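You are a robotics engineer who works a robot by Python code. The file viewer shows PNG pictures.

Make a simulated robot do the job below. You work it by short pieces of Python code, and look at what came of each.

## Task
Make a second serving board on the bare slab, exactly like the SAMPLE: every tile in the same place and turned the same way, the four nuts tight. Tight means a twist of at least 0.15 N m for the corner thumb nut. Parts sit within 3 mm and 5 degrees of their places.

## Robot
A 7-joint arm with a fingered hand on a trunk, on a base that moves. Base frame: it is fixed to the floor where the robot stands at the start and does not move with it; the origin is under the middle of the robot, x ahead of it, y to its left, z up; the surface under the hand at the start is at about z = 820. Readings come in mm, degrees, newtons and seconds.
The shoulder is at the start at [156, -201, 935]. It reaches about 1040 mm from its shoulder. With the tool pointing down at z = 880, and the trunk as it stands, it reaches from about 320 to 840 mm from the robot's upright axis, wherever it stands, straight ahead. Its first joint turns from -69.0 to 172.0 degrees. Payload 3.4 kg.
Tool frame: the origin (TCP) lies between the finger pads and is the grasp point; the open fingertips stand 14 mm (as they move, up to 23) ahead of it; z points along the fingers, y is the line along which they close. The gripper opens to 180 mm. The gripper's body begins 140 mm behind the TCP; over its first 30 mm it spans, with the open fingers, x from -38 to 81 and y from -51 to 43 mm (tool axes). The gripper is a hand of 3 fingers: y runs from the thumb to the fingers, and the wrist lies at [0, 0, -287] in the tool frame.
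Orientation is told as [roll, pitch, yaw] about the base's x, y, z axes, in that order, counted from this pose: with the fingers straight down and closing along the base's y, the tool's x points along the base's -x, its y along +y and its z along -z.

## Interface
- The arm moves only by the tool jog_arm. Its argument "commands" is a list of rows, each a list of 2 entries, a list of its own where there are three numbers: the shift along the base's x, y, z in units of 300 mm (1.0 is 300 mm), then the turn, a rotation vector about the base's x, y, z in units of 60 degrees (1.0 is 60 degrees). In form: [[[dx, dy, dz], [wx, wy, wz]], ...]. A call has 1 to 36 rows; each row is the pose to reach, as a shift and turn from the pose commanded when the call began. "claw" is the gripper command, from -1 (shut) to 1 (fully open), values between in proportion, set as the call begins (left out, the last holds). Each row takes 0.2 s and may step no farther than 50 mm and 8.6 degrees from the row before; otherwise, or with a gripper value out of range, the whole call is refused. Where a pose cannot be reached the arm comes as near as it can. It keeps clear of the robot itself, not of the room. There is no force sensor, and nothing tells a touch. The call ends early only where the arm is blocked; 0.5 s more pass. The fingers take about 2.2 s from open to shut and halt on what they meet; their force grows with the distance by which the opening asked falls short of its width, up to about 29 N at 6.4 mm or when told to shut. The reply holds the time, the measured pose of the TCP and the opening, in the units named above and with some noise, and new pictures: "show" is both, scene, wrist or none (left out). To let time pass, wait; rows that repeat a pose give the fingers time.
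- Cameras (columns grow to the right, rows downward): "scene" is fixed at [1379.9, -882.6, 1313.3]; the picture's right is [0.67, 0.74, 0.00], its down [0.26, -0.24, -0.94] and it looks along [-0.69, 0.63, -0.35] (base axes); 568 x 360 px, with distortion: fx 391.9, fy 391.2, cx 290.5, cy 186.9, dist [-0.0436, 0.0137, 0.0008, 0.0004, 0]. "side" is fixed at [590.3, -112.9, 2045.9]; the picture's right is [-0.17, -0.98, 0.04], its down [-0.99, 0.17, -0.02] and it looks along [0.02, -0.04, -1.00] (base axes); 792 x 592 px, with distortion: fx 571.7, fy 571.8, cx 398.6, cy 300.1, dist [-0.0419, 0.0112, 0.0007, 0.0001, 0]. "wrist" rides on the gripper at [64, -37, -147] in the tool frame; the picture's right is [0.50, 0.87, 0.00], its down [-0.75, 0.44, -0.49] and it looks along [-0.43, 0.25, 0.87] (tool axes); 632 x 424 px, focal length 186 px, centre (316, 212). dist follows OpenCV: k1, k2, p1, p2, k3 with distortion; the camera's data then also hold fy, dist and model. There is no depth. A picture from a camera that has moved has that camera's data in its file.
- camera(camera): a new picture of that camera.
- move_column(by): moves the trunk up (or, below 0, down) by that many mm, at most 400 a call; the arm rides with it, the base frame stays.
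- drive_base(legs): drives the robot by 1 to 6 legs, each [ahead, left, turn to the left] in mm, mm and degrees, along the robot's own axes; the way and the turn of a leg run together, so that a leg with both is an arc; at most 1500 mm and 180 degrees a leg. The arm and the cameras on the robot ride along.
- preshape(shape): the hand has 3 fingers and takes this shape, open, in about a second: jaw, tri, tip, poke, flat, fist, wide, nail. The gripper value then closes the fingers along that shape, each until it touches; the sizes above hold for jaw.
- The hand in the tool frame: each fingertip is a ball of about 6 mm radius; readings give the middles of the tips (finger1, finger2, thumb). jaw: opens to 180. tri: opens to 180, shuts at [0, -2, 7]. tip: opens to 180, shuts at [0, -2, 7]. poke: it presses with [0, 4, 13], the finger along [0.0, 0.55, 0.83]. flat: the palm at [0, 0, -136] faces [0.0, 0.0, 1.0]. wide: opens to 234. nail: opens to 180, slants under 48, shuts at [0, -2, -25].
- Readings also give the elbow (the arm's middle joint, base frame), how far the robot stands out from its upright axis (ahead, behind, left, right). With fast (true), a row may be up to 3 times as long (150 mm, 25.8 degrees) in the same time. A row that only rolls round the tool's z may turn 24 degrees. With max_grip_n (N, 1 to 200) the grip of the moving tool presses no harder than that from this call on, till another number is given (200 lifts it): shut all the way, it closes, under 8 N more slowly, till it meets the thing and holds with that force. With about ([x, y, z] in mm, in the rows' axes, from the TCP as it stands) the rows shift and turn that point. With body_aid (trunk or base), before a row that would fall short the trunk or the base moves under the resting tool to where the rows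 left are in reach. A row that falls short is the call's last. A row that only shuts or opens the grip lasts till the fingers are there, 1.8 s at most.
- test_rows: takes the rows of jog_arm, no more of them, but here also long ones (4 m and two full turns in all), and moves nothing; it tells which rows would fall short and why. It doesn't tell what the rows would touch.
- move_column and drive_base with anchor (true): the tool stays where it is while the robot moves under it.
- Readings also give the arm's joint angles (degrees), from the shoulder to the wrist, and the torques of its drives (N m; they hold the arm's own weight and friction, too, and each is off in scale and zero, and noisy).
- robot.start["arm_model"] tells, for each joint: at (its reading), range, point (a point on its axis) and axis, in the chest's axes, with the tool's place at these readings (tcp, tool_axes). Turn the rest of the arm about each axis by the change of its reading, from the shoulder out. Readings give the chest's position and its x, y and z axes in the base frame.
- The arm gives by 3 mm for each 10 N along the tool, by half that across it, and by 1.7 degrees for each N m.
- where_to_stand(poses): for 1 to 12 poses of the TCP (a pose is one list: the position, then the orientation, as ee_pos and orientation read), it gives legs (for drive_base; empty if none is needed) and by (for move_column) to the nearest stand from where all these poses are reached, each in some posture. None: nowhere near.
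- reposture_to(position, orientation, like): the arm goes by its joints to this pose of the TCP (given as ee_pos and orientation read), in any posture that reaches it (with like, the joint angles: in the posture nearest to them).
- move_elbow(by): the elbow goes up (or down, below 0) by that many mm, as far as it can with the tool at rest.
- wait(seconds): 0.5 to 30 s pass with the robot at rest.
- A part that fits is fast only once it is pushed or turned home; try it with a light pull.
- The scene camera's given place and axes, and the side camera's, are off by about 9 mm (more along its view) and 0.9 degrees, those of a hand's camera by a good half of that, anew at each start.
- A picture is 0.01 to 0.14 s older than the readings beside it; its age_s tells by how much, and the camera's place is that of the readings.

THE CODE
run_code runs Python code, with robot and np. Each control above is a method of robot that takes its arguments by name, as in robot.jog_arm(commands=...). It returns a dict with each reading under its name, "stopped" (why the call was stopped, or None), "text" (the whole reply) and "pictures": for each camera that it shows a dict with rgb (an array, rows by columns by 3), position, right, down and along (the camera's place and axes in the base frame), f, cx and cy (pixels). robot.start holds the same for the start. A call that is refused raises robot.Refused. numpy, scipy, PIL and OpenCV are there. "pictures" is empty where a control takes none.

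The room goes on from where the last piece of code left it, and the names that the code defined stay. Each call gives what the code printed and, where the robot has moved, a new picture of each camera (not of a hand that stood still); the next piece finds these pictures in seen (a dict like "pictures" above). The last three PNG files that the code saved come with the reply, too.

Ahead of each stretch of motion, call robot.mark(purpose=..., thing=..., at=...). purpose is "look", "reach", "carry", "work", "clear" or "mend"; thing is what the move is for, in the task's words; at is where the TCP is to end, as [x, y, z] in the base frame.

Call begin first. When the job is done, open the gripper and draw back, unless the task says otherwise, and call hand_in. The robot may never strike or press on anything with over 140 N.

Request:
begin()

```text
The code runs in /workdir/runs/start0.
t: 0.0
ee_pos: [374.6, -364.5, 1036.3]
orientation: [0.1, 0.2, 0.0]
width: 180.0
shape: jaw
fingertips: [[83.4, 47.9, 6.1], [-83.2, 46.7, 7.4], [-0.5, -96.2, 6.8]]
joint angles: [55.6, 137.6, -0.7, 104.2, -39.1, 106.8, 99.4]
joint torques: [1.44, 11.52, 4.68, -5.88, 0.76, 0.05, -0.14]
elbow: [51.7, -458.8, 1200.1]
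trunk travel left (down, up): [-50.0, 492.0]
robot x, y, heading: [1.3, -0.3, -0.1]
stands out: [483.0, 256.0, 239.0, 544.0]
chest position: [141.4, -5.2, 942.1]
chest axes: [[0.8859, 0.0024, -0.4639], [0.0, 1.0, 0.0051], [0.4639, -0.0045, 0.8859]]
at 0 s; pictures: scene, wrist, side
```

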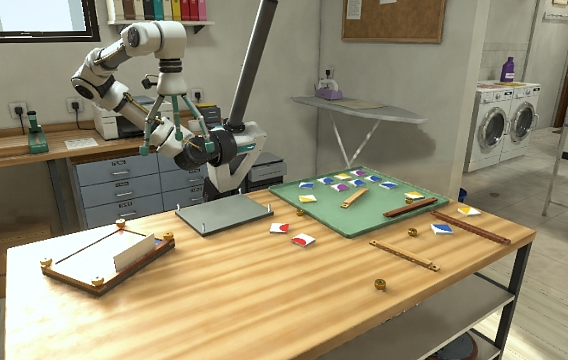

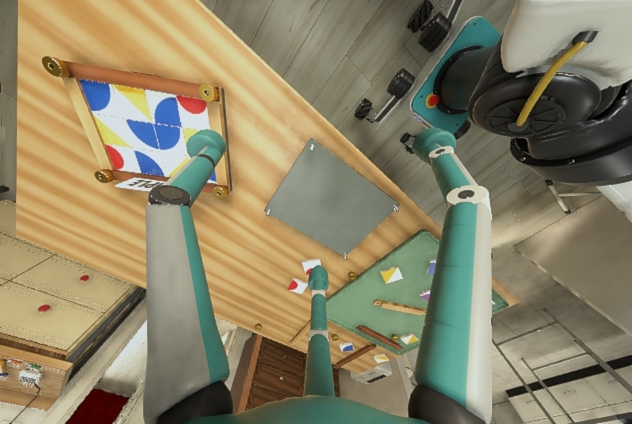

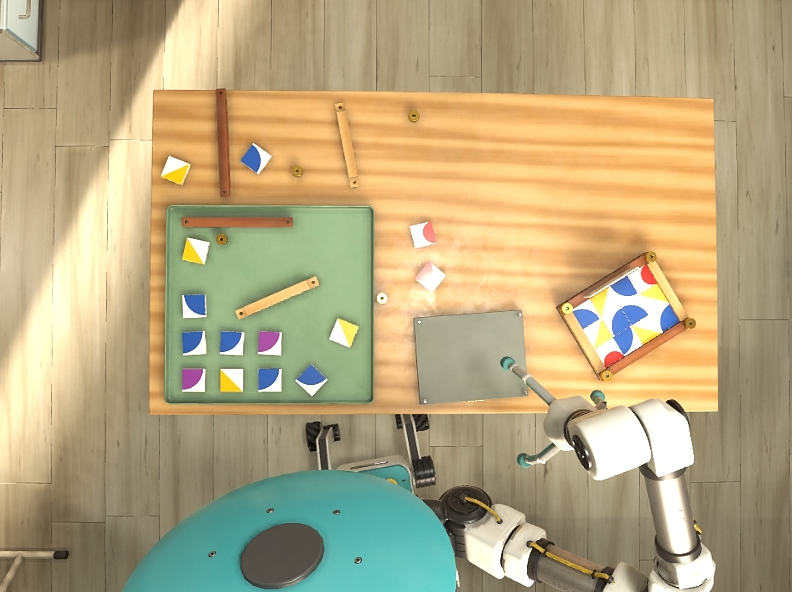

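```python
import numpy as np, cv2, pickle
from PIL import Image
print(robot.start.keys())
for k,v in robot.start.items():
    if k!='pictures': print(k, v)
for k,p in robot.start['pictures'].items():
    print(k,{a:b for a,b in p.items() if a!='rgb'}, p['rgb'].shape)
def crop(img,x0,y0,x1,y1,s,name):
    im=cv2.resize(img[y0:y1,x0:x1],None,fx=s,fy=s,interpolation=cv2.INTER_CUBIC)
    Image.fromarray(im).save(name)
P=robot.start['pictures']
crop(P['side']['rgb'],540,235,710,395,7,'a.png')
crop(P['side']['rgb'],145,80,450,415,4,'b.png')
crop(P['wrist']['rgb'],30,40,250,210,5,'c.png')
```

```text
dict_keys(['stopped', 'text', 't', 'ee_pos', 'orientation', 'width', 'shape', 'fingertips', 'joint angles', 'joint torques', 'elbow', 'trunk travel left (down, up)', 'robot x, y, heading', 'stands out', 'chest position', 'chest axes', 'pictures', 'arm_model'])
stopped None
text t: 0.0
ee_pos: [374.6, -364.5, 1036.3]
orientation: [0.1, 0.2, 0.0]
width: 180.0
shape: jaw
fingertips: [[83.4, 47.9, 6.1], [-83.2, 46.7, 7.4], [-0.5, -96.2, 6.8]]
joint angles: [55.6, 137.6, -0.7, 104.2, -39.1, 106.8, 99.4]
joint torques: [1.44, 11.52, 4.68, -5.88, 0.76, 0.05, -0.14]
elbow: [51.7, -458.8, 1200.1]
trunk travel left (down, up): [-50.0, 492.0]
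robot x, y, heading: [1.3, -0.3, -0.1]
stands out: [483.0, 256.0, 239.0, 544.0]
chest position: [141.4, -5.2, 942.1]
chest axes: [[0.8859, 0.0024, -0.4639], [0.0, 1.0, 0.0051], [0.4639, -0.0045, 0.8859]]
t 0.0
ee_pos [374.6, -364.5, 1036.3]
orientation [0.1, 0.2, 0.0]
width 180.0
shape jaw
fingertips [[83.4, 47.9, 6.1], [-83.2, 46.7, 7.4], [-0.5, -96.2, 6.8]]
joint angles [55.6, 137.6, -0.7, 104.2, -39.1, 106.8, 99.4]
joint torques [1.44, 11.52, 4.68, -5.88, 0.76, 0.05, -0.14]
elbow [51.7, -458.8, 1200.1]
trunk travel left (down, up) [-50.0, 492.0]
robot x, y, heading [1.3, -0.3, -0.1]
stands out [483.0, 256.0, 239.0, 544.0]
chest position [141.4, -5.2, 942.1]
chest axes [[0.8859, 0.0024, -0.4639], [0.0, 1.0, 0.0051], [0.4639, -0.0045, 0.8859]]
arm_model {'at': [55.62, 137.63, -0.66, 104.25, -39.05, 106.82, 99.4], 'range': [[-66.0, 170.0], [-23.0, 147.0], [-147.0, 147.0], [2.0, 144.0], [-164.0, 164.0], [-115.0, 115.0], [-172.0, 172.0]], 'point': [[16.1, -121.3, -0.1], [15.9, -196.2, 0.3], [-54.9, -273.6, 48.5], [-201.7, -454.4, 187.5], [-136.6, -457.3, 286.0], [23.5, -353.4, 448.3], [49.2, -353.9, 399.6]], 'axis': [[-0.0024, -1.0, 0.0045], [-0.5616, -0.0024, -0.8274], [-0.6129, -0.6705, 0.418], [-0.5493, 0.7418, 0.3847], [0.7014, 0.1591, 0.6948], [-0.1403, 0.9865, -0.0842], [0.466, -0.0092, -0.8847]], 'slides': [False, False, False, False, False, False, False], 'tcp': [157.4, -356.0, 194.2], 'tool_axes': [[-0.8848, -0.0001, -0.466], [0.0042, 1.0, -0.0082], [0.466, -0.0092, -0.8847]]}
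scene {'position': array([1379.9, -882.6, 1313.3]), 'right': array([0.6742, 0.7385, 0.    ]), 'down': array([ 0.2618, -0.239 , -0.9351]), 'along': array([-0.6906,  0.6305, -0.3545]), 'f': 391.9, 'cx': 290.5, 'cy': 186.9, 'fy': 391.2, 'dist': array([-0.0436,  0.0137,  0.0008,  0.0004,  0.    ]), 'model': 'radial', 'age_s': 0.103} (360, 568, 3)
wrist {'position': array([ 311.2, -405.1, 1183.4]), 'right': array([-0.4993,  0.8664,  0.0012]), 'down': array([0.7548, 0.4343, 0.4916]), 'along': array([ 0.4254,  0.2464, -0.8708]), 'f': 185.9, 'cx': 316.0, 'cy': 212.0, 'age_s': 0.026} (424, 632, 3)
side {'position': array([ 590.3, -112.9, 2045.9]), 'right': array([-0.1695, -0.9848,  0.0368]), 'down': array([-0.9854,  0.1687, -0.0236]), 'along': array([ 0.0171, -0.0403, -0.999 ]), 'f': 571.7, 'cx': 398.6, 'cy': 300.1, 'fy': 571.8, 'dist': array([-0.0419,  0.0112,  0.0007,  0.0001,  0.    ]), 'model': 'radial', 'age_s': 0.065} (592, 792, 3)
at 0 s; pictures: a.png, b.png, c.png
```

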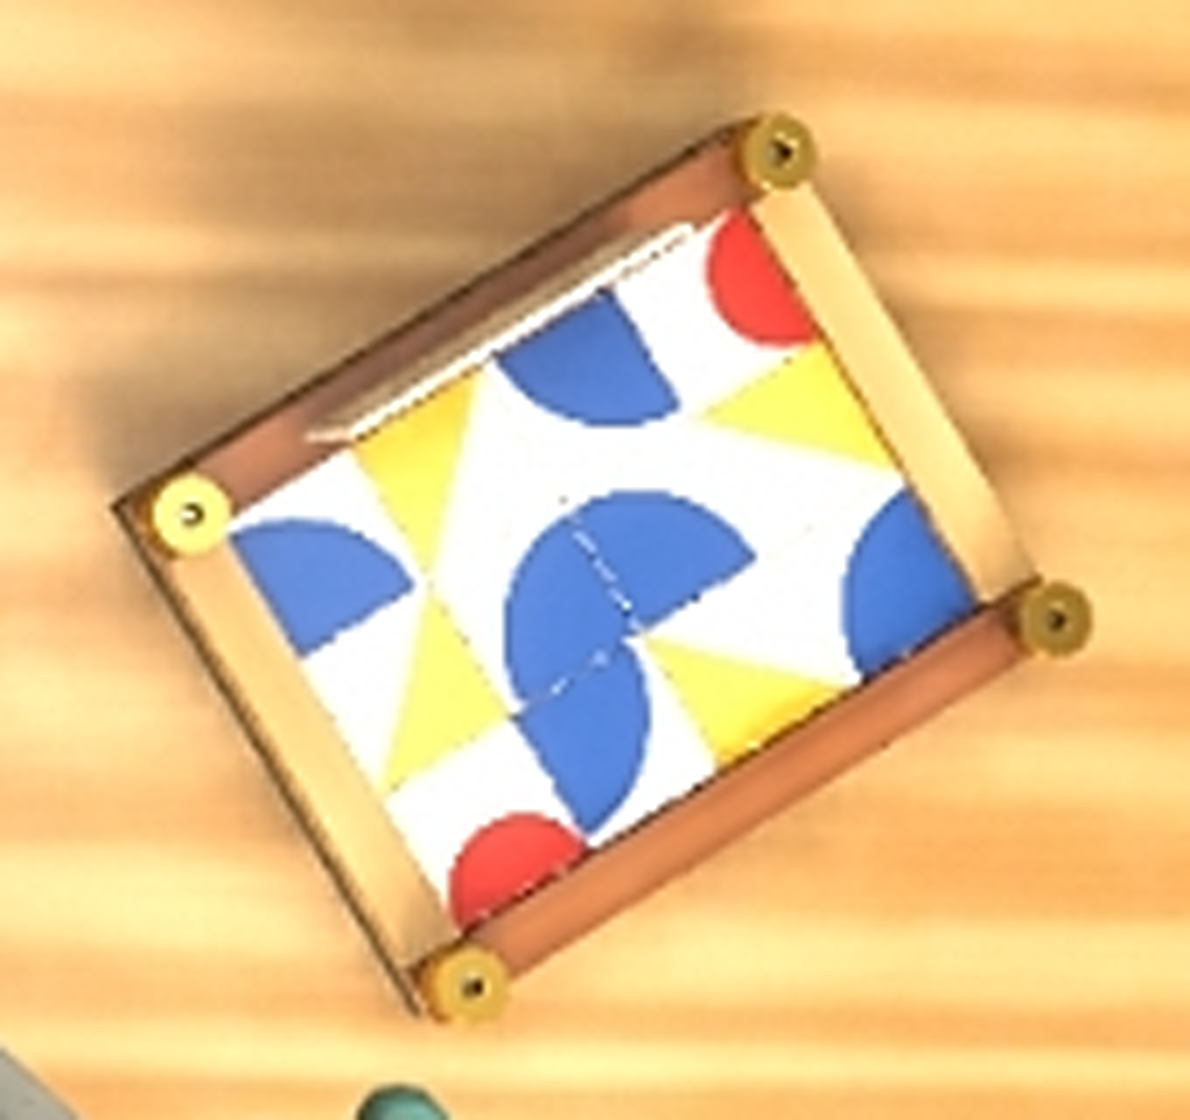

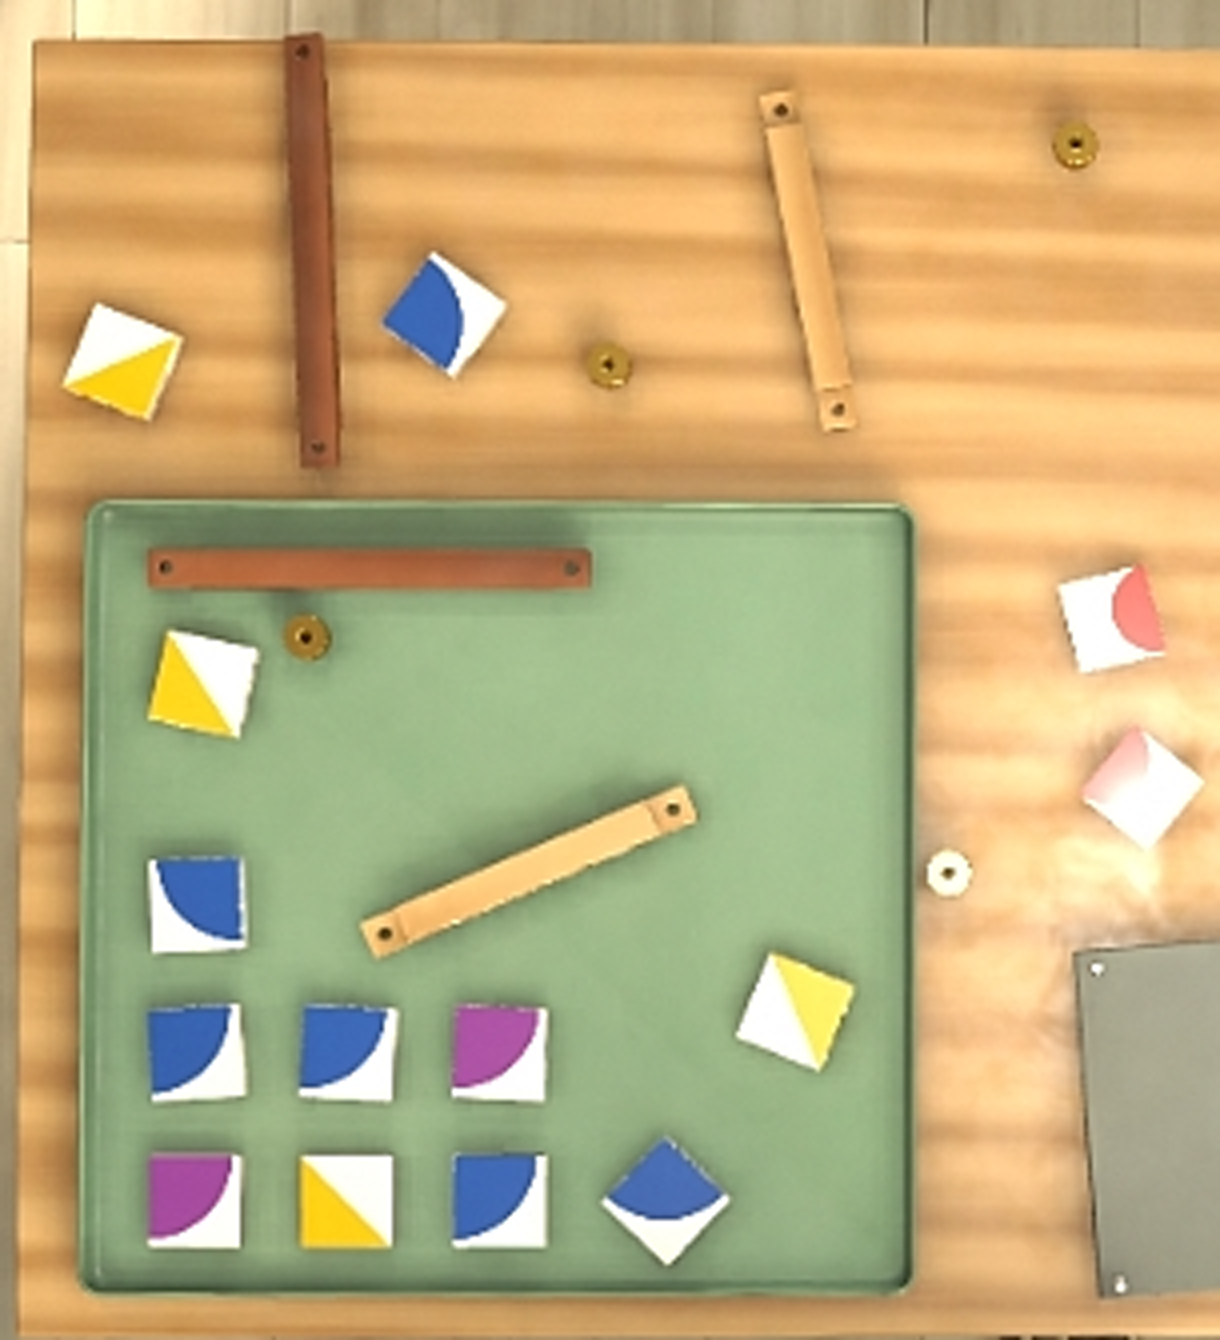

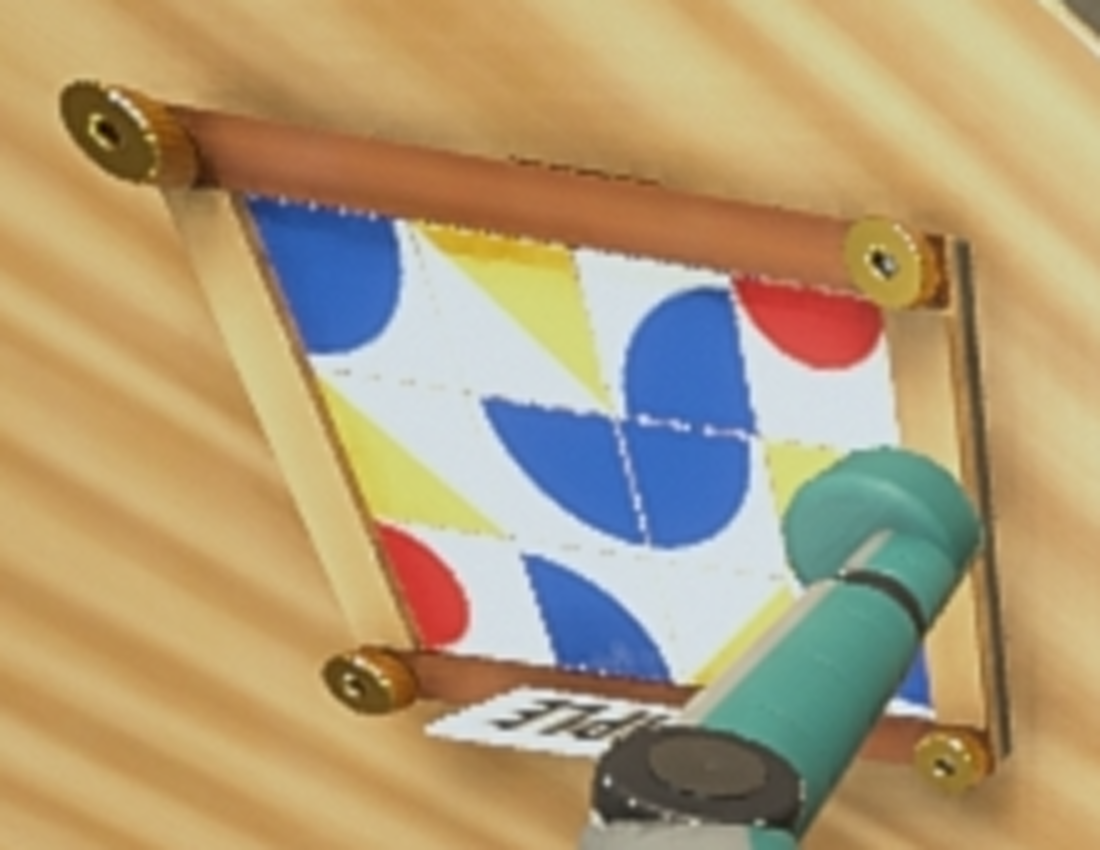

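```python
import time
def avgcam(name,n=8):
    acc=None
    for i in range(n):
        r=robot.camera(camera=name)
        p=r['pictures'][name]
        acc=p['rgb'].astype(float) if acc is None else acc+p['rgb']
    q=dict(p); q['rgb']=np.clip(acc/n+.5,0,255).astype(np.uint8); q['r']={k:v for k,v in r.items() if k not in('pictures','text')}
    return q
t0=time.time()
A0={n:avgcam(n) for n in ['side','scene','wrist']}
print(time.time()-t0, A0['wrist']['r'])
crop(A0['scene']['rgb'],25,205,195,305,7,'a.png')
crop(A0['scene']['rgb'],165,180,325,260,8,'b.png')
crop(A0['scene']['rgb'],320,160,530,300,6,'c.png')
```

```text
12.526779651641846 {'stopped': None, 'taken': ''}
at 0 s; pictures: a.png, b.png, c.png
```

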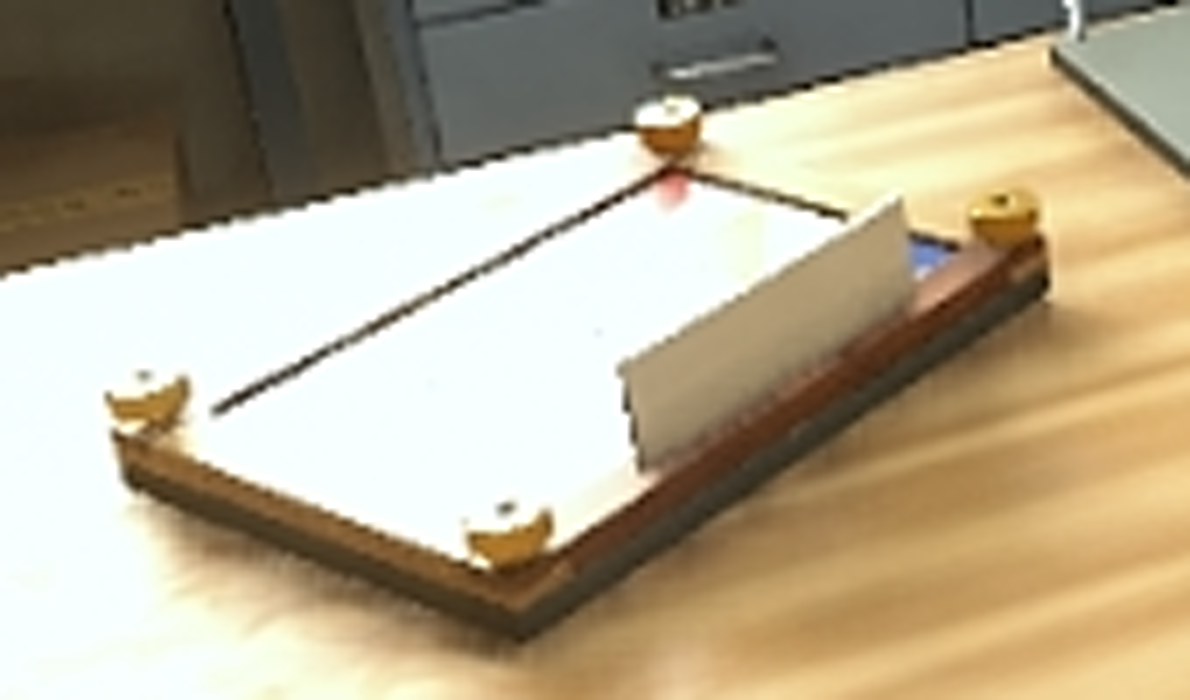

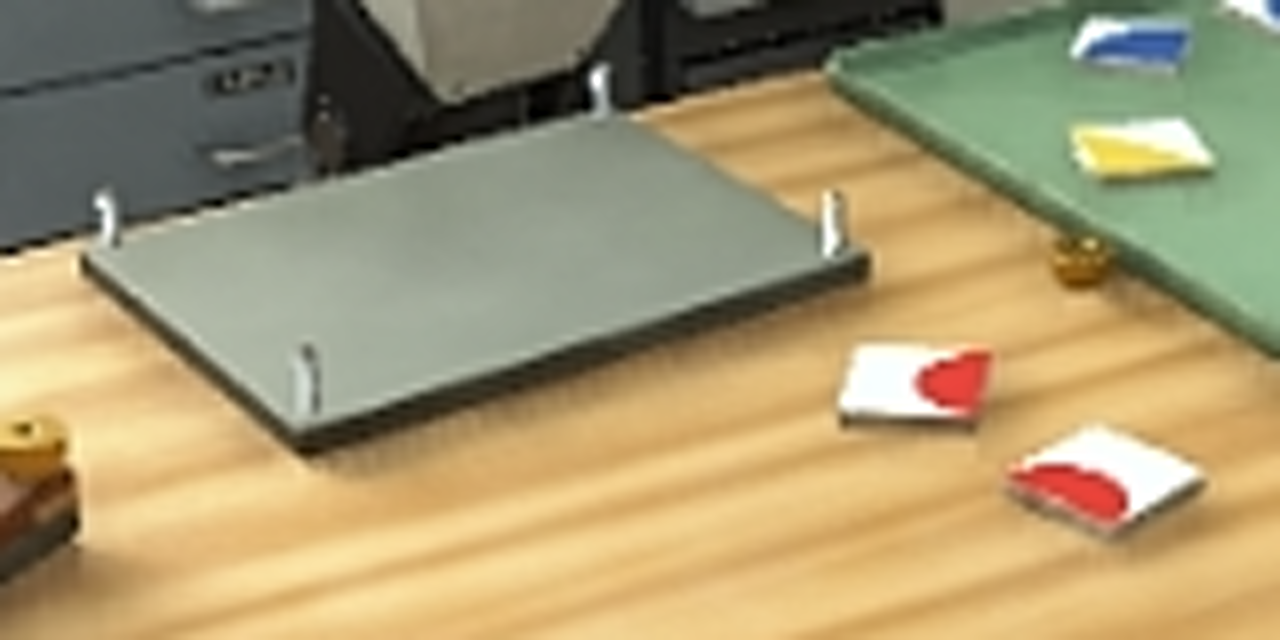

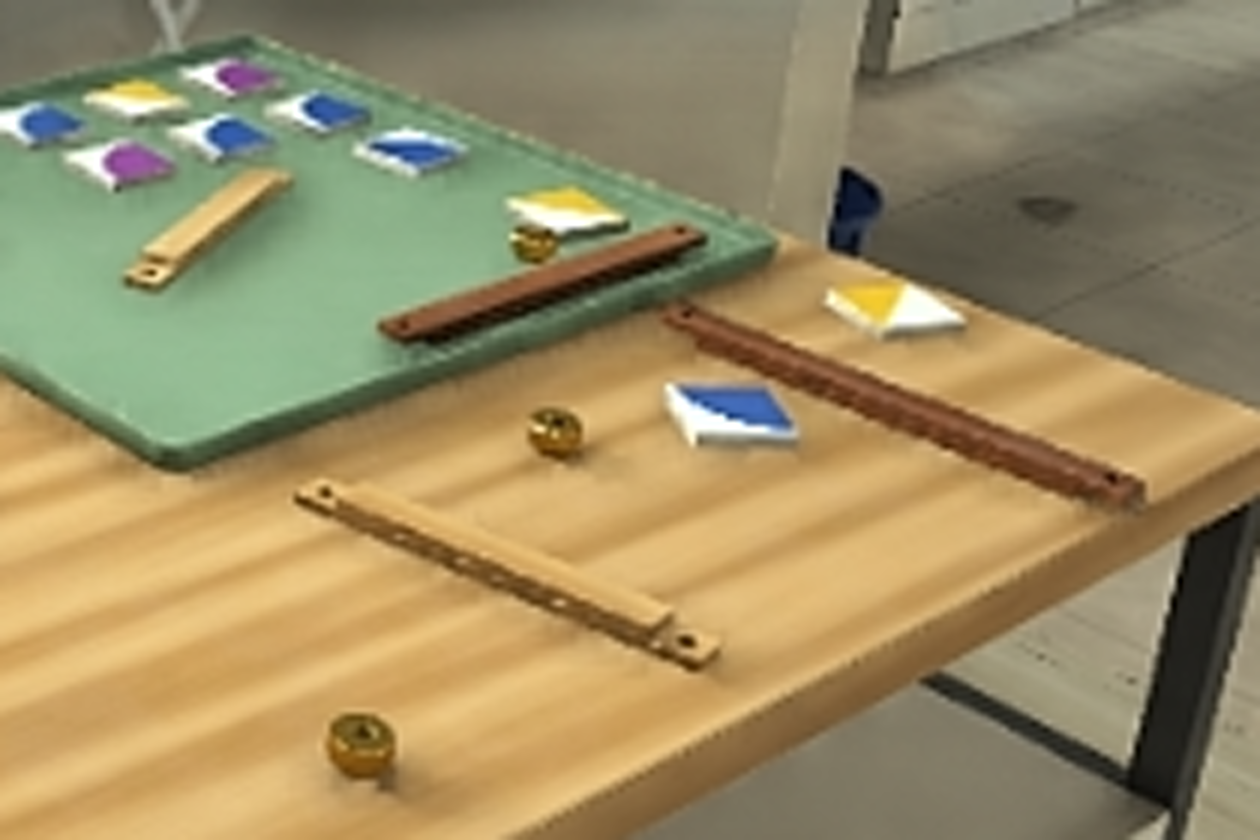

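```python
lib=r'''
import numpy as np, cv2
from PIL import Image
from scipy.spatial.transform import Rotation as Rot
def camR(c):
    M=np.array([c['right'],c['down'],c['along']],float)
    u,s,vt=np.linalg.svd(M); return u@vt
def proj(c,P):
    P=np.asarray(P,float); q=(P-np.asarray(c['position']))@camR(c).T
    x=q[...,0]/q[...,2]; y=q[...,1]/q[...,2]
    if c.get('dist') is not None:
        k1,k2,p1,p2,k3=c['dist']; r2=x*x+y*y; g=1+k1*r2+k2*r2*r2+k3*r2**3
        x,y=x*g+2*p1*x*y+p2*(r2+2*x*x), y*g+p1*(r2+2*y*y)+2*p2*x*y
    return np.stack([c['f']*x+c['cx'],c.get('fy',c['f'])*y+c['cy']],-1)
def ray(c,uv):
    uv=np.asarray(uv,float)
    xd=(uv[...,0]-c['cx'])/c['f']; yd=(uv[...,1]-c['cy'])/c.get('fy',c['f']); x,y=xd.copy(),yd.copy()
    if c.get('dist') is not None:
        k1,k2,p1,p2,k3=c['dist']
        for i in range(12):
            r2=x*x+y*y; g=1+k1*r2+k2*r2*r2+k3*r2**3
            x,y=(xd-2*p1*x*y-p2*(r2+2*x*x))/g,(yd-p1*(r2+2*y*y)-2*p2*x*y)/g
    return np.stack([x,y,np.ones_like(x)],-1)@camR(c)
def onz(c,uv,z):
    d=ray(c,uv); o=np.asarray(c['position'],float)
    t=(z-o[2])/d[...,2]
    return o+d*t[...,None]
def tri(obs):
    A=np.zeros((3,3));b=np.zeros(3)
    for c,uv in obs:
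        d=ray(c,uv); d/=np.linalg.norm(d); M=np.eye(3)-np.outer(d,d); A+=M; b+=M@np.asarray(c['position'])
    return np.linalg.solve(A,b)
def crop(img,x0,y0,x1,y1,s,name=None):
    im=cv2.resize(img[y0:y1,x0:x1],None,fx=s,fy=s,interpolation=cv2.INTER_CUBIC)
    if name: Image.fromarray(im).save(name)
    return im
def save(im,name): Image.fromarray(np.clip(im,0,255).astype(np.uint8)).save(name)
def rect(c,cen,z,hw,hh,s,yaw=0.,grid=0):
    # top view: up = +x (turned by yaw), right = -y ; s px per mm
    a=np.radians(yaw); ex=np.array([np.cos(a),np.sin(a)]); ey=np.array([-np.sin(a),np.cos(a)])
    W=int(2*hw*s);H=int(2*hh*s)
    u,v=np.meshgrid(np.arange(W),np.arange(H))
    X=(hh-(v+.5)/s); Y=(hw-(u+.5)/s)
    P=np.stack([cen[0]+X*ex[0]+Y*ey[0],cen[1]+X*ex[1]+Y*ey[1],np.full(X.shape,float(z))],-1)
    uv=proj(c,P).astype(np.float32)
    im=cv2.remap(c['rgb'],uv[...,0],uv[...,1],cv2.INTER_CUBIC)
    if grid:
        for g in np.arange(-int(hw/grid),int(hw/grid)+1)*grid:
            x=int(round((hw-g)*s)); cv2.line(im,(x,0),(x,8),(0,0,0),1); cv2.putText(im,'%g'%g,(x-8,20),0,.35,(0,0,0),1)
            for h in np.arange(-int(hh/grid),int(hh/grid)+1)*grid:
                y=int(round((hh-h)*s)); cv2.circle(im,(x,y),1,(255,0,255) if (g or h) else (0,255,0),-1)
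        for h in np.arange(-int(hh/grid),int(hh/grid)+1)*grid:
            y=int(round((hh-h)*s)); cv2.line(im,(0,y),(8,y),(0,0,0),1); cv2.putText(im,'%g'%h,(10,y+4),0,.35,(0,0,0),1)
    return im
R0=np.diag([-1.,1.,-1.])
def ori2R(o): return Rot.from_euler('xyz',o,degrees=True).as_matrix()@R0
def R2ori(R): return Rot.from_matrix(R@R0).as_euler('xyz',degrees=True)
'''
open('lib.py','w').write(lib); exec(lib)
S=A0['side'];C=A0['scene'];W=A0['wrist']
crop(S['rgb'],405,300,540,415,9,'a.png')
crop(W['rgb'],250,125,415,270,7,'b.png')
crop(C['rgb'],115,50,235,175,8,'c.png')
print(W['position'],W['right'],W['down'],W['along'])
R=ori2R(robot.start['orientation']); print(R.T@(W['position']-robot.start['ee_pos']), R.T@W['right'],R.T@W['down'],R.T@W['along'])
```

```text
[ 311.2 -405.1 1183.4] [-0.4993  0.8664  0.0012] [0.7548 0.4343 0.4916] [ 0.4254  0.2464 -0.8708]
[  63.91308857  -40.34358818 -146.94843314] [0.49930115 0.86639773 0.00205504] [-0.7530794   0.43516194 -0.493473  ] [-0.42843707  0.24488239  0.8697385 ]
at 0 s; pictures: a.png, b.png, c.png
```

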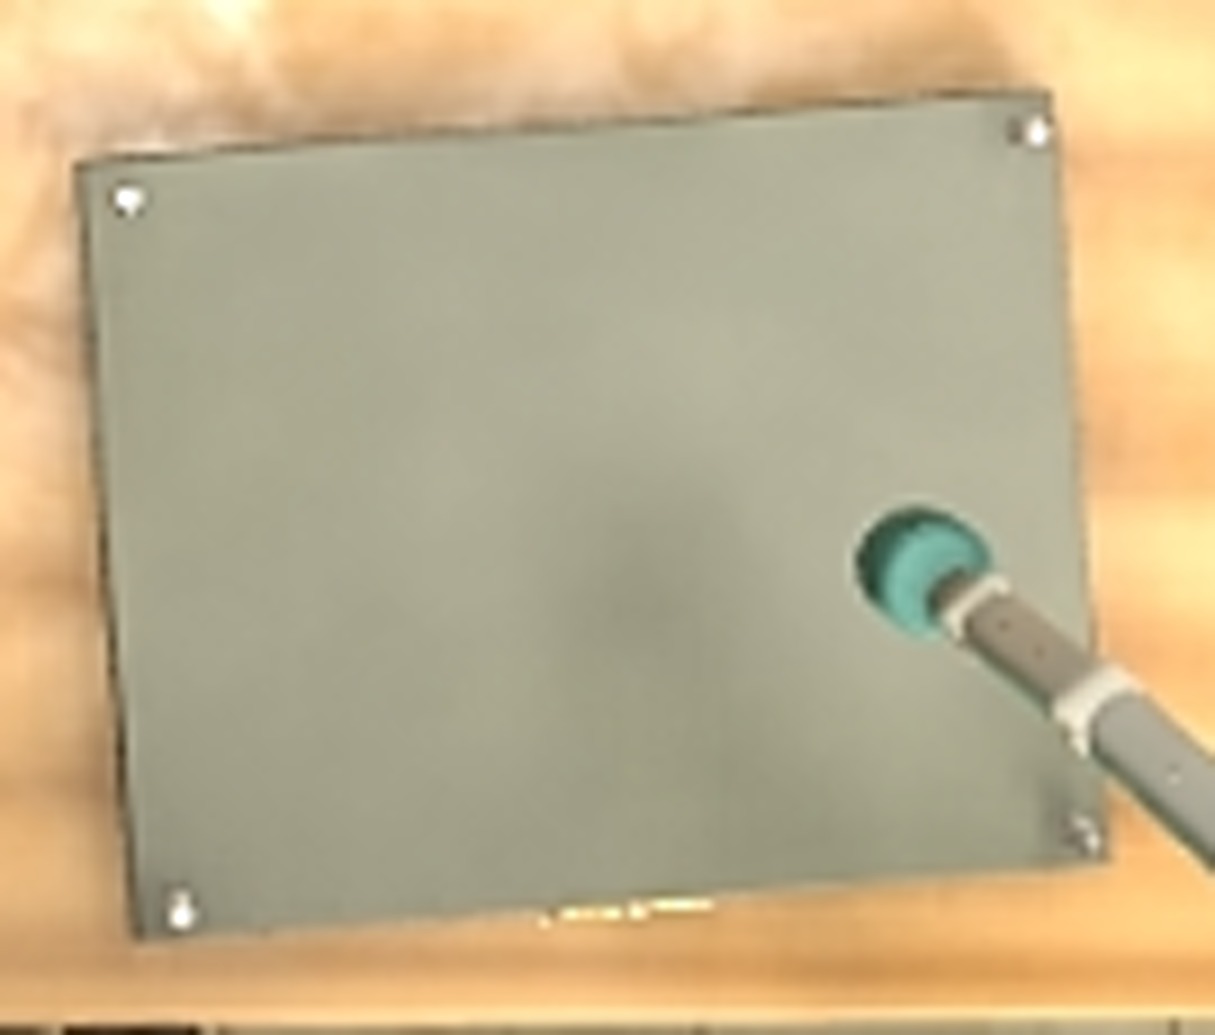

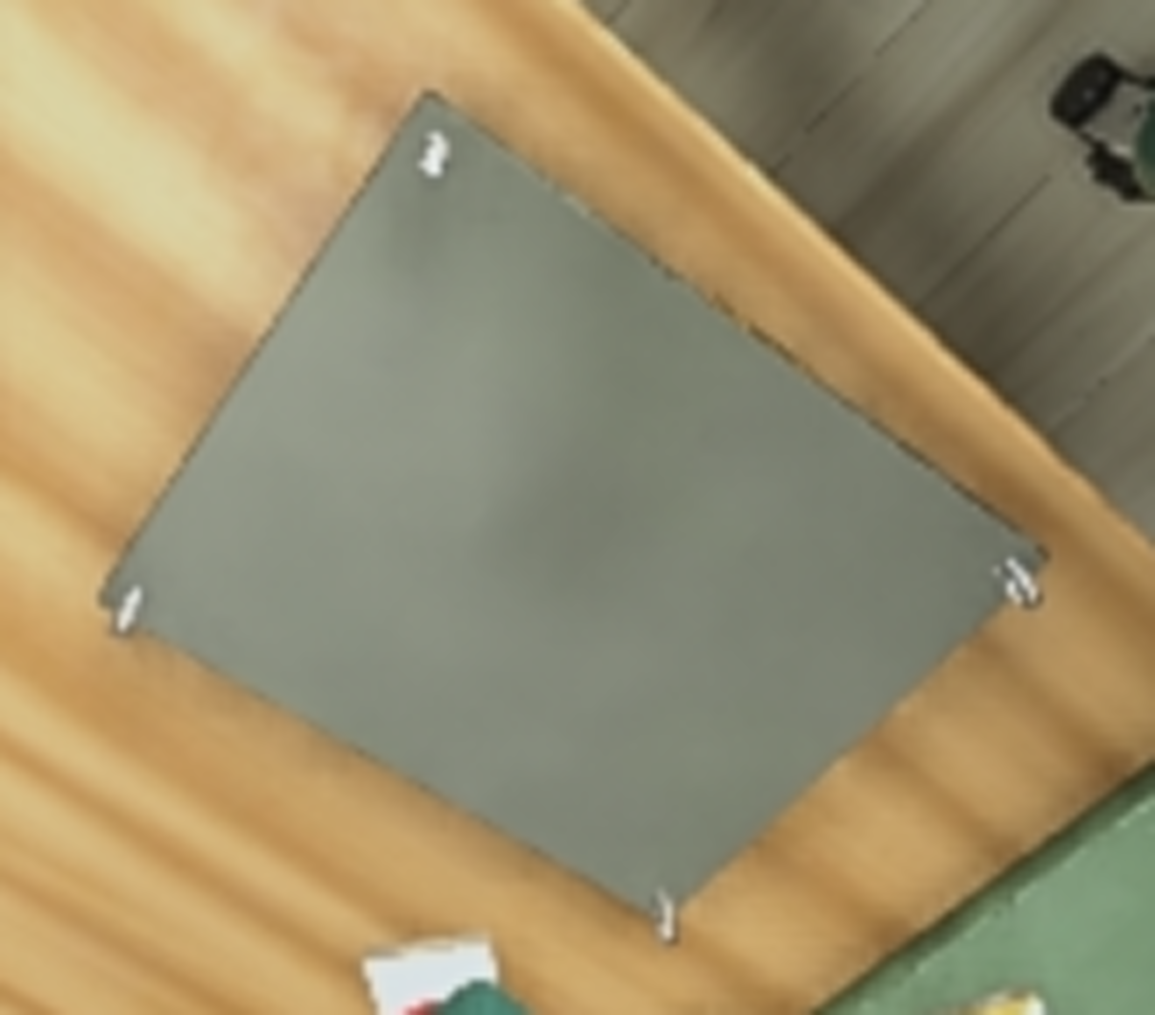

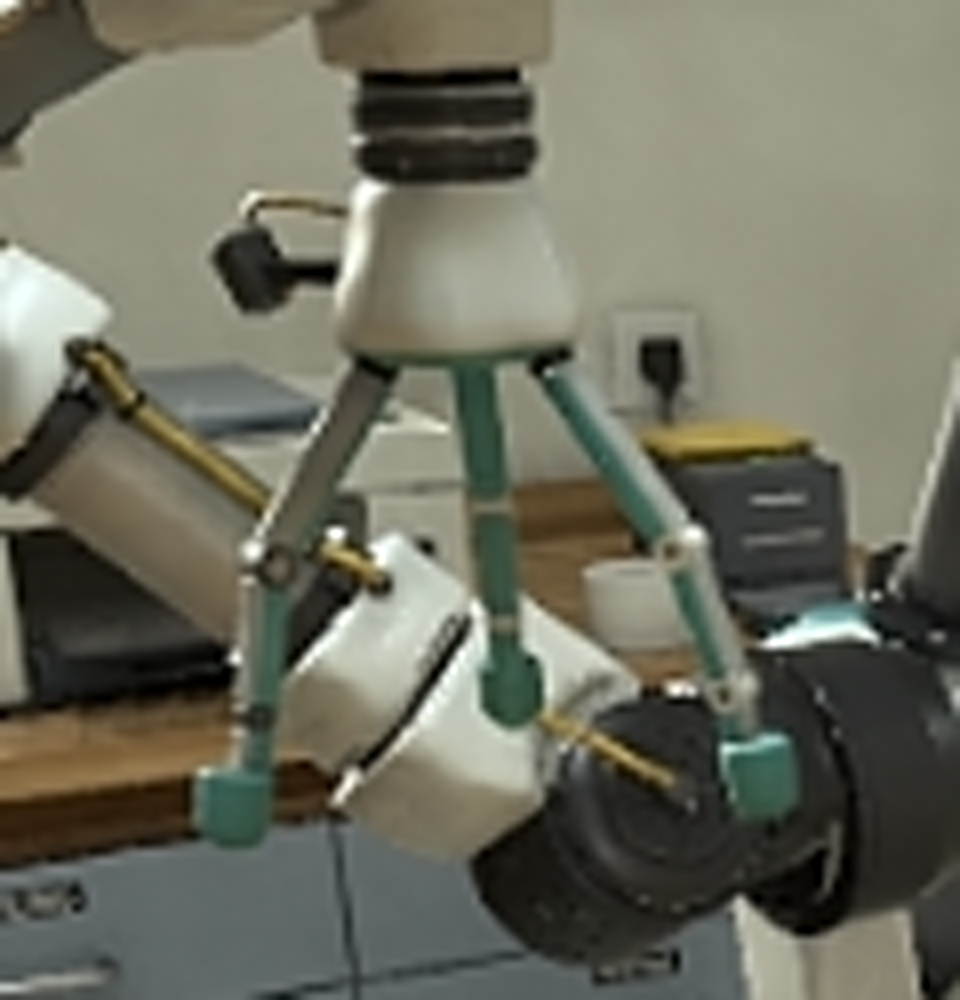

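```python
st=robot.start
R=ori2R(st['orientation']); tips=np.array(st['fingertips'])@R.T+st['ee_pos']
print(tips)
def overlay(c,box,s,pts,name,rad=None):
    x0,y0,x1,y1=box
    im=crop(c['rgb'],*box,s).copy()
    for P in pts:
        uv=proj(c,P); p=((uv-[x0,y0])+.5)*s-.5
        r=3 if rad is None else int(rad*c['f']/((P-c['position'])@c['along'])*s)
        cv2.circle(im,(int(p[0]),int(p[1])),r,(255,0,0),1)
    if name: save(im,name)
    return im
im1=overlay(W,(150,110,260,220),6,tips,None,6); im2=overlay(W,(395,110,505,220),6,tips,None,6); im3=overlay(W,(265,250,375,360),6,tips,None,6)
save(np.hstack([im1,im2,im3]),'a.png')
overlay(C,(125,110,235,175),10,tips,'b.png',6)
overlay(S,(485,345,625,480),8,tips,'c.png',6)
```

```text
[[ 291.17950698 -316.58942645 1030.5747675 ]
 [ 457.77394685 -317.7871557  1028.69114049]
 [ 375.07567448 -460.68798525 1029.33040689]]
at 0 s; pictures: a.png, b.png, c.png
```

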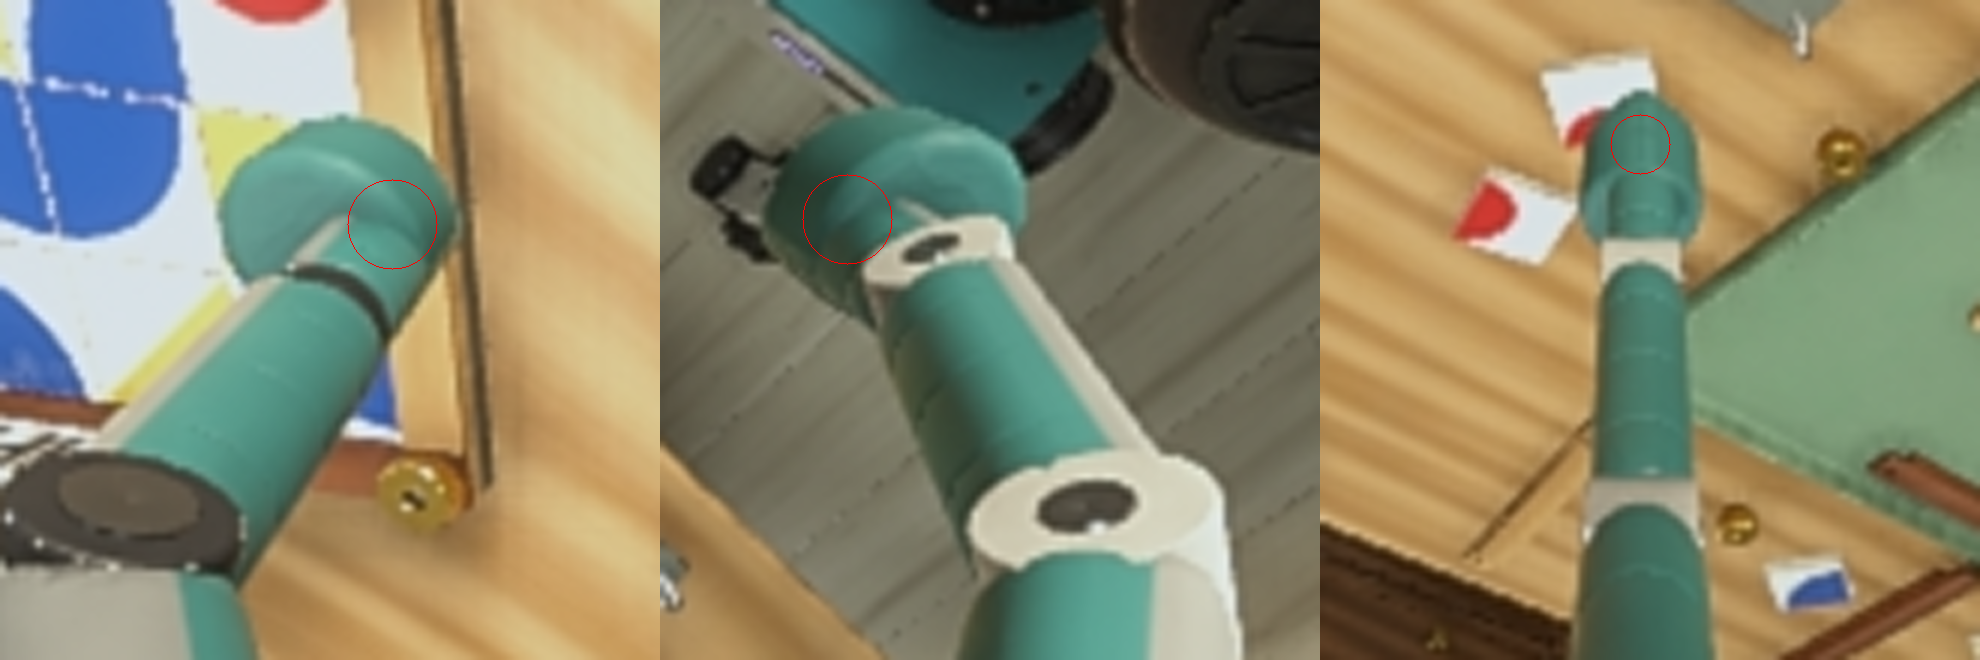

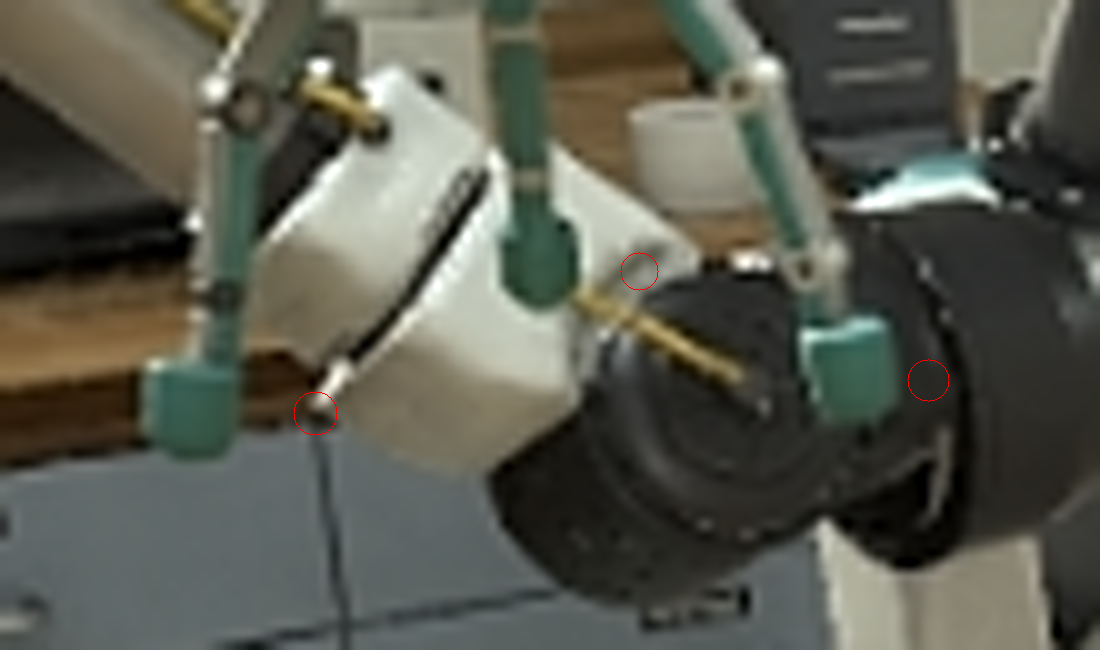

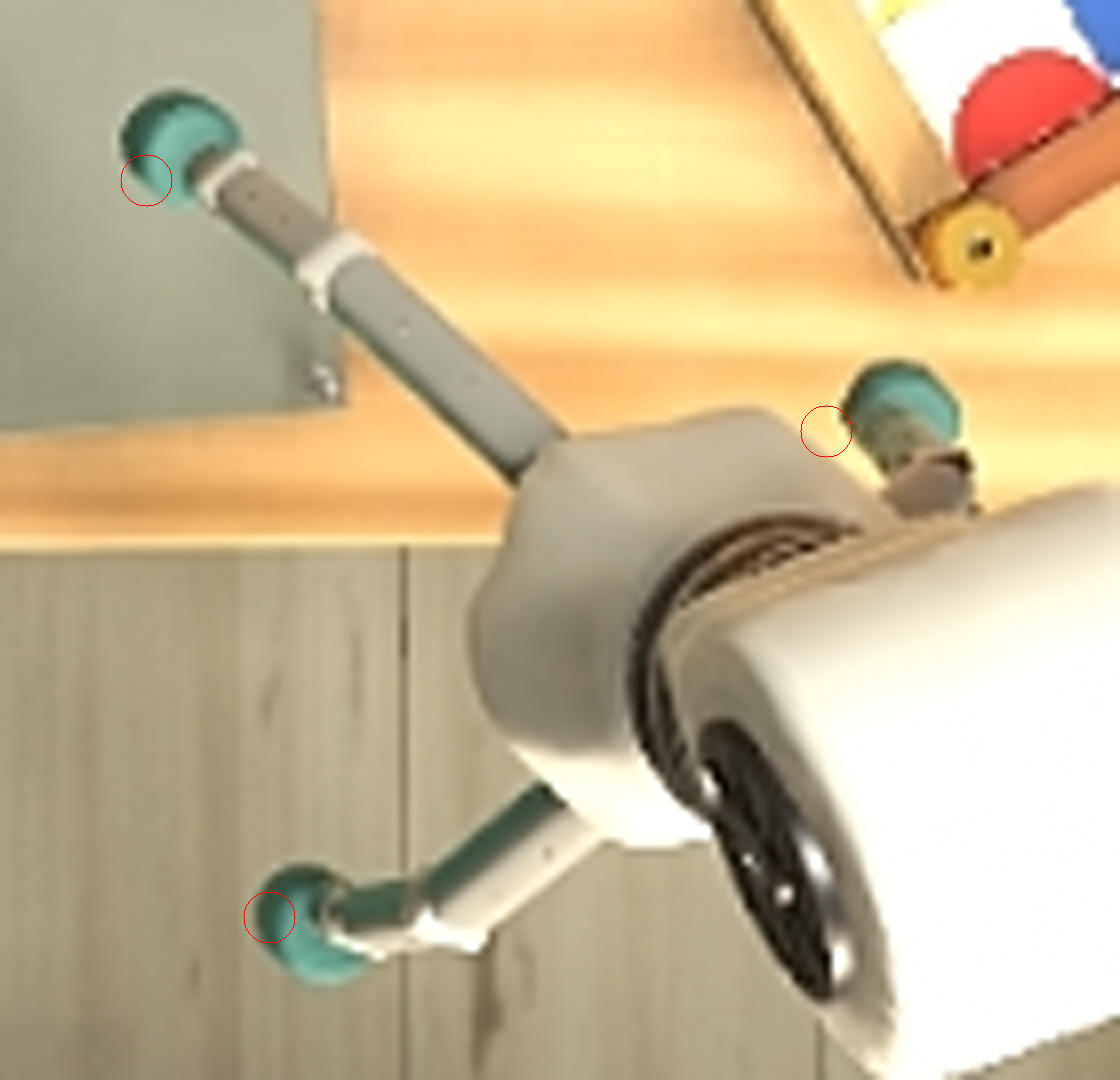

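```python
for i in range(4):
    r=robot.camera(camera='wrist'); p=r['pictures']['wrist']; print(p['position'],p['right'],p['along'],p['age_s'])
print(r['text'])
d=p['rgb'].astype(float)-A0['wrist']['rgb']; print(d.std())
pts={'slabRL':(414,317.6),'slabRR':(521.5,310),'slabFR':(528,395.3),'slabFL':(419.6,404),
 'tableFL':(150,414),'tableFR':(718,411),'tableRL':(153,90),'tableRR':(713,98),
 'nut1':(414,116.5),'nut2':(297,171),'nut3':(221.5,239),'nut4':(382,298),
 'L1a':(340,107),'L1b':(354.5,182),'L2a':(241,313),'L2b':(313,282),'D1a':(220.5,92.5),'D1b':(224.5,191.5),'D2a':(186,221.5),'D2b':(287.5,221.8),
 'Y1':(175.5,170),'B1':(256,158.5),'Y2':(195.5,250.5),'R1':(423,234.5),'R2':(430.5,276.5),'Y3':(343.5,332.5),'B2':(194,306),'B3':(194,343),'B4':(232,343),'Y4':(231.5,380),'B5':(269.5,380),'B6':(311.5,379.5),
 'sn1':(567,308),'sn2':(651,256.5),'sn3':(690.5,323.5),'sn4':(607,375.5)}
for k,v in pts.items(): print(k,onz(S,v,830).round(0))
```

```text
[ 311.2 -405.1 1183.4] [-0.4993  0.8664  0.0012] [ 0.4254  0.2464 -0.8708] 0.026
[ 311.2 -405.1 1183.4] [-0.4993  0.8664  0.0012] [ 0.4254  0.2464 -0.8708] 0.026
[ 311.2 -405.1 1183.4] [-0.4993  0.8664  0.0012] [ 0.4254  0.2464 -0.8708] 0.026
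[ 311.2 -405.1 1183.4] [-0.4993  0.8664  0.0012] [ 0.4254  0.2464 -0.8708] 0.026
taken
1.7078917932241733
slabRL [ 569. -188.  830.]
slabRR [ 546. -419.  830.]
slabFR [ 363. -401.  830.]
slabFL [ 386. -168.  830.]
tableFL [463. 395. 830.]
tableFR [ 253. -812.  830.]
tableRL [1144.  281.  830.]
tableRR [ 937. -930.  830.]
nut1 [ 996. -262.  830.]
nut2 [919.   5. 830.]
nut3 [802. 186. 830.]
nut4 [ 621. -128.  830.]
L1a [1042. -108.  830.]
L1b [ 876. -112.  830.]
L2a [641. 171. 830.]
L2b [680.  11. 830.]
D1a [1114.  139.  830.]
D1b [901. 164. 830.]
D2a [852. 255. 830.]
D2b [815.  43. 830.]
Y1 [964. 259. 830.]
B1 [960.  87. 830.]
Y2 [787. 244. 830.]
R1 [ 741. -237.  830.]
R2 [ 649. -238.  830.]
Y3 [563. -35. 830.]
B2 [672. 266. 830.]
B3 [595. 279. 830.]
B4 [581. 200. 830.]
Y4 [505. 214. 830.]
B5 [491. 135. 830.]
B6 [477.  48. 830.]
sn1 [ 533. -518.  830.]
sn2 [ 612. -722.  830.]
sn3 [ 453. -784.  830.]
sn4 [ 374. -579.  830.]
at 0 s; pictures: none, as the robot has not moved
```

```python
def pose(x,y,z,yaw=0): return [x,y,z,0,0,yaw]
far=[pose(1008,151,828,0),pose(964,259,828,0),pose(996,-262,828,0),pose(959,-110,828,0)]
near=[pose(372,-392,850,0),pose(395,-178,850,0),pose(477,48,828,0),pose(505,214,828,0),pose(537,-410,850,0)]
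for ps in (far+near, far, near):
    try:
        r=robot.where_to_stand(poses=ps); print(r['text'])
    except Exception as e: print('ERR',e)
r=robot.test_rows(commands=[[[ (660-374.6)/300,(91+364.5)/300,(828-1036)/300],[0,0,0]]]); print(r)
```

```text
legs: None
by: None
legs: [[975.0, 600.0, 0.0]]
by: 0.0
legs: []
by: 0.0
{'stopped': None, 'text': 'would fall short: row 1 (row 1: joint 2 at its end (1 is at the shoulder); short by 185.0 mm and 0.0 degrees; another posture of the arm reaches the last pose; with body_aid the robot looks for a place from which the rows are in reach)\nfingertips at the last pose, as now bent (base frame): [[576.0, 138.0, 822.0], [742.0, 138.0, 822.0], [659.0, -6.0, 822.0]]', 'would fall short': 'row 1 (row 1: joint 2 at its end (1 is at the shoulder); short by 185.0 mm and 0.0 degrees; another posture of the arm reaches the last pose; with body_aid the robot looks for a place from which the rows are in reach)', 'fingertips at the last pose, as now bent (base frame)': [[576.0, 138.0, 822.0], [742.0, 138.0, 822.0], [659.0, -6.0, 822.0]], 'pictures': {}}
at 0 s; pictures: scene, wrist, side
```

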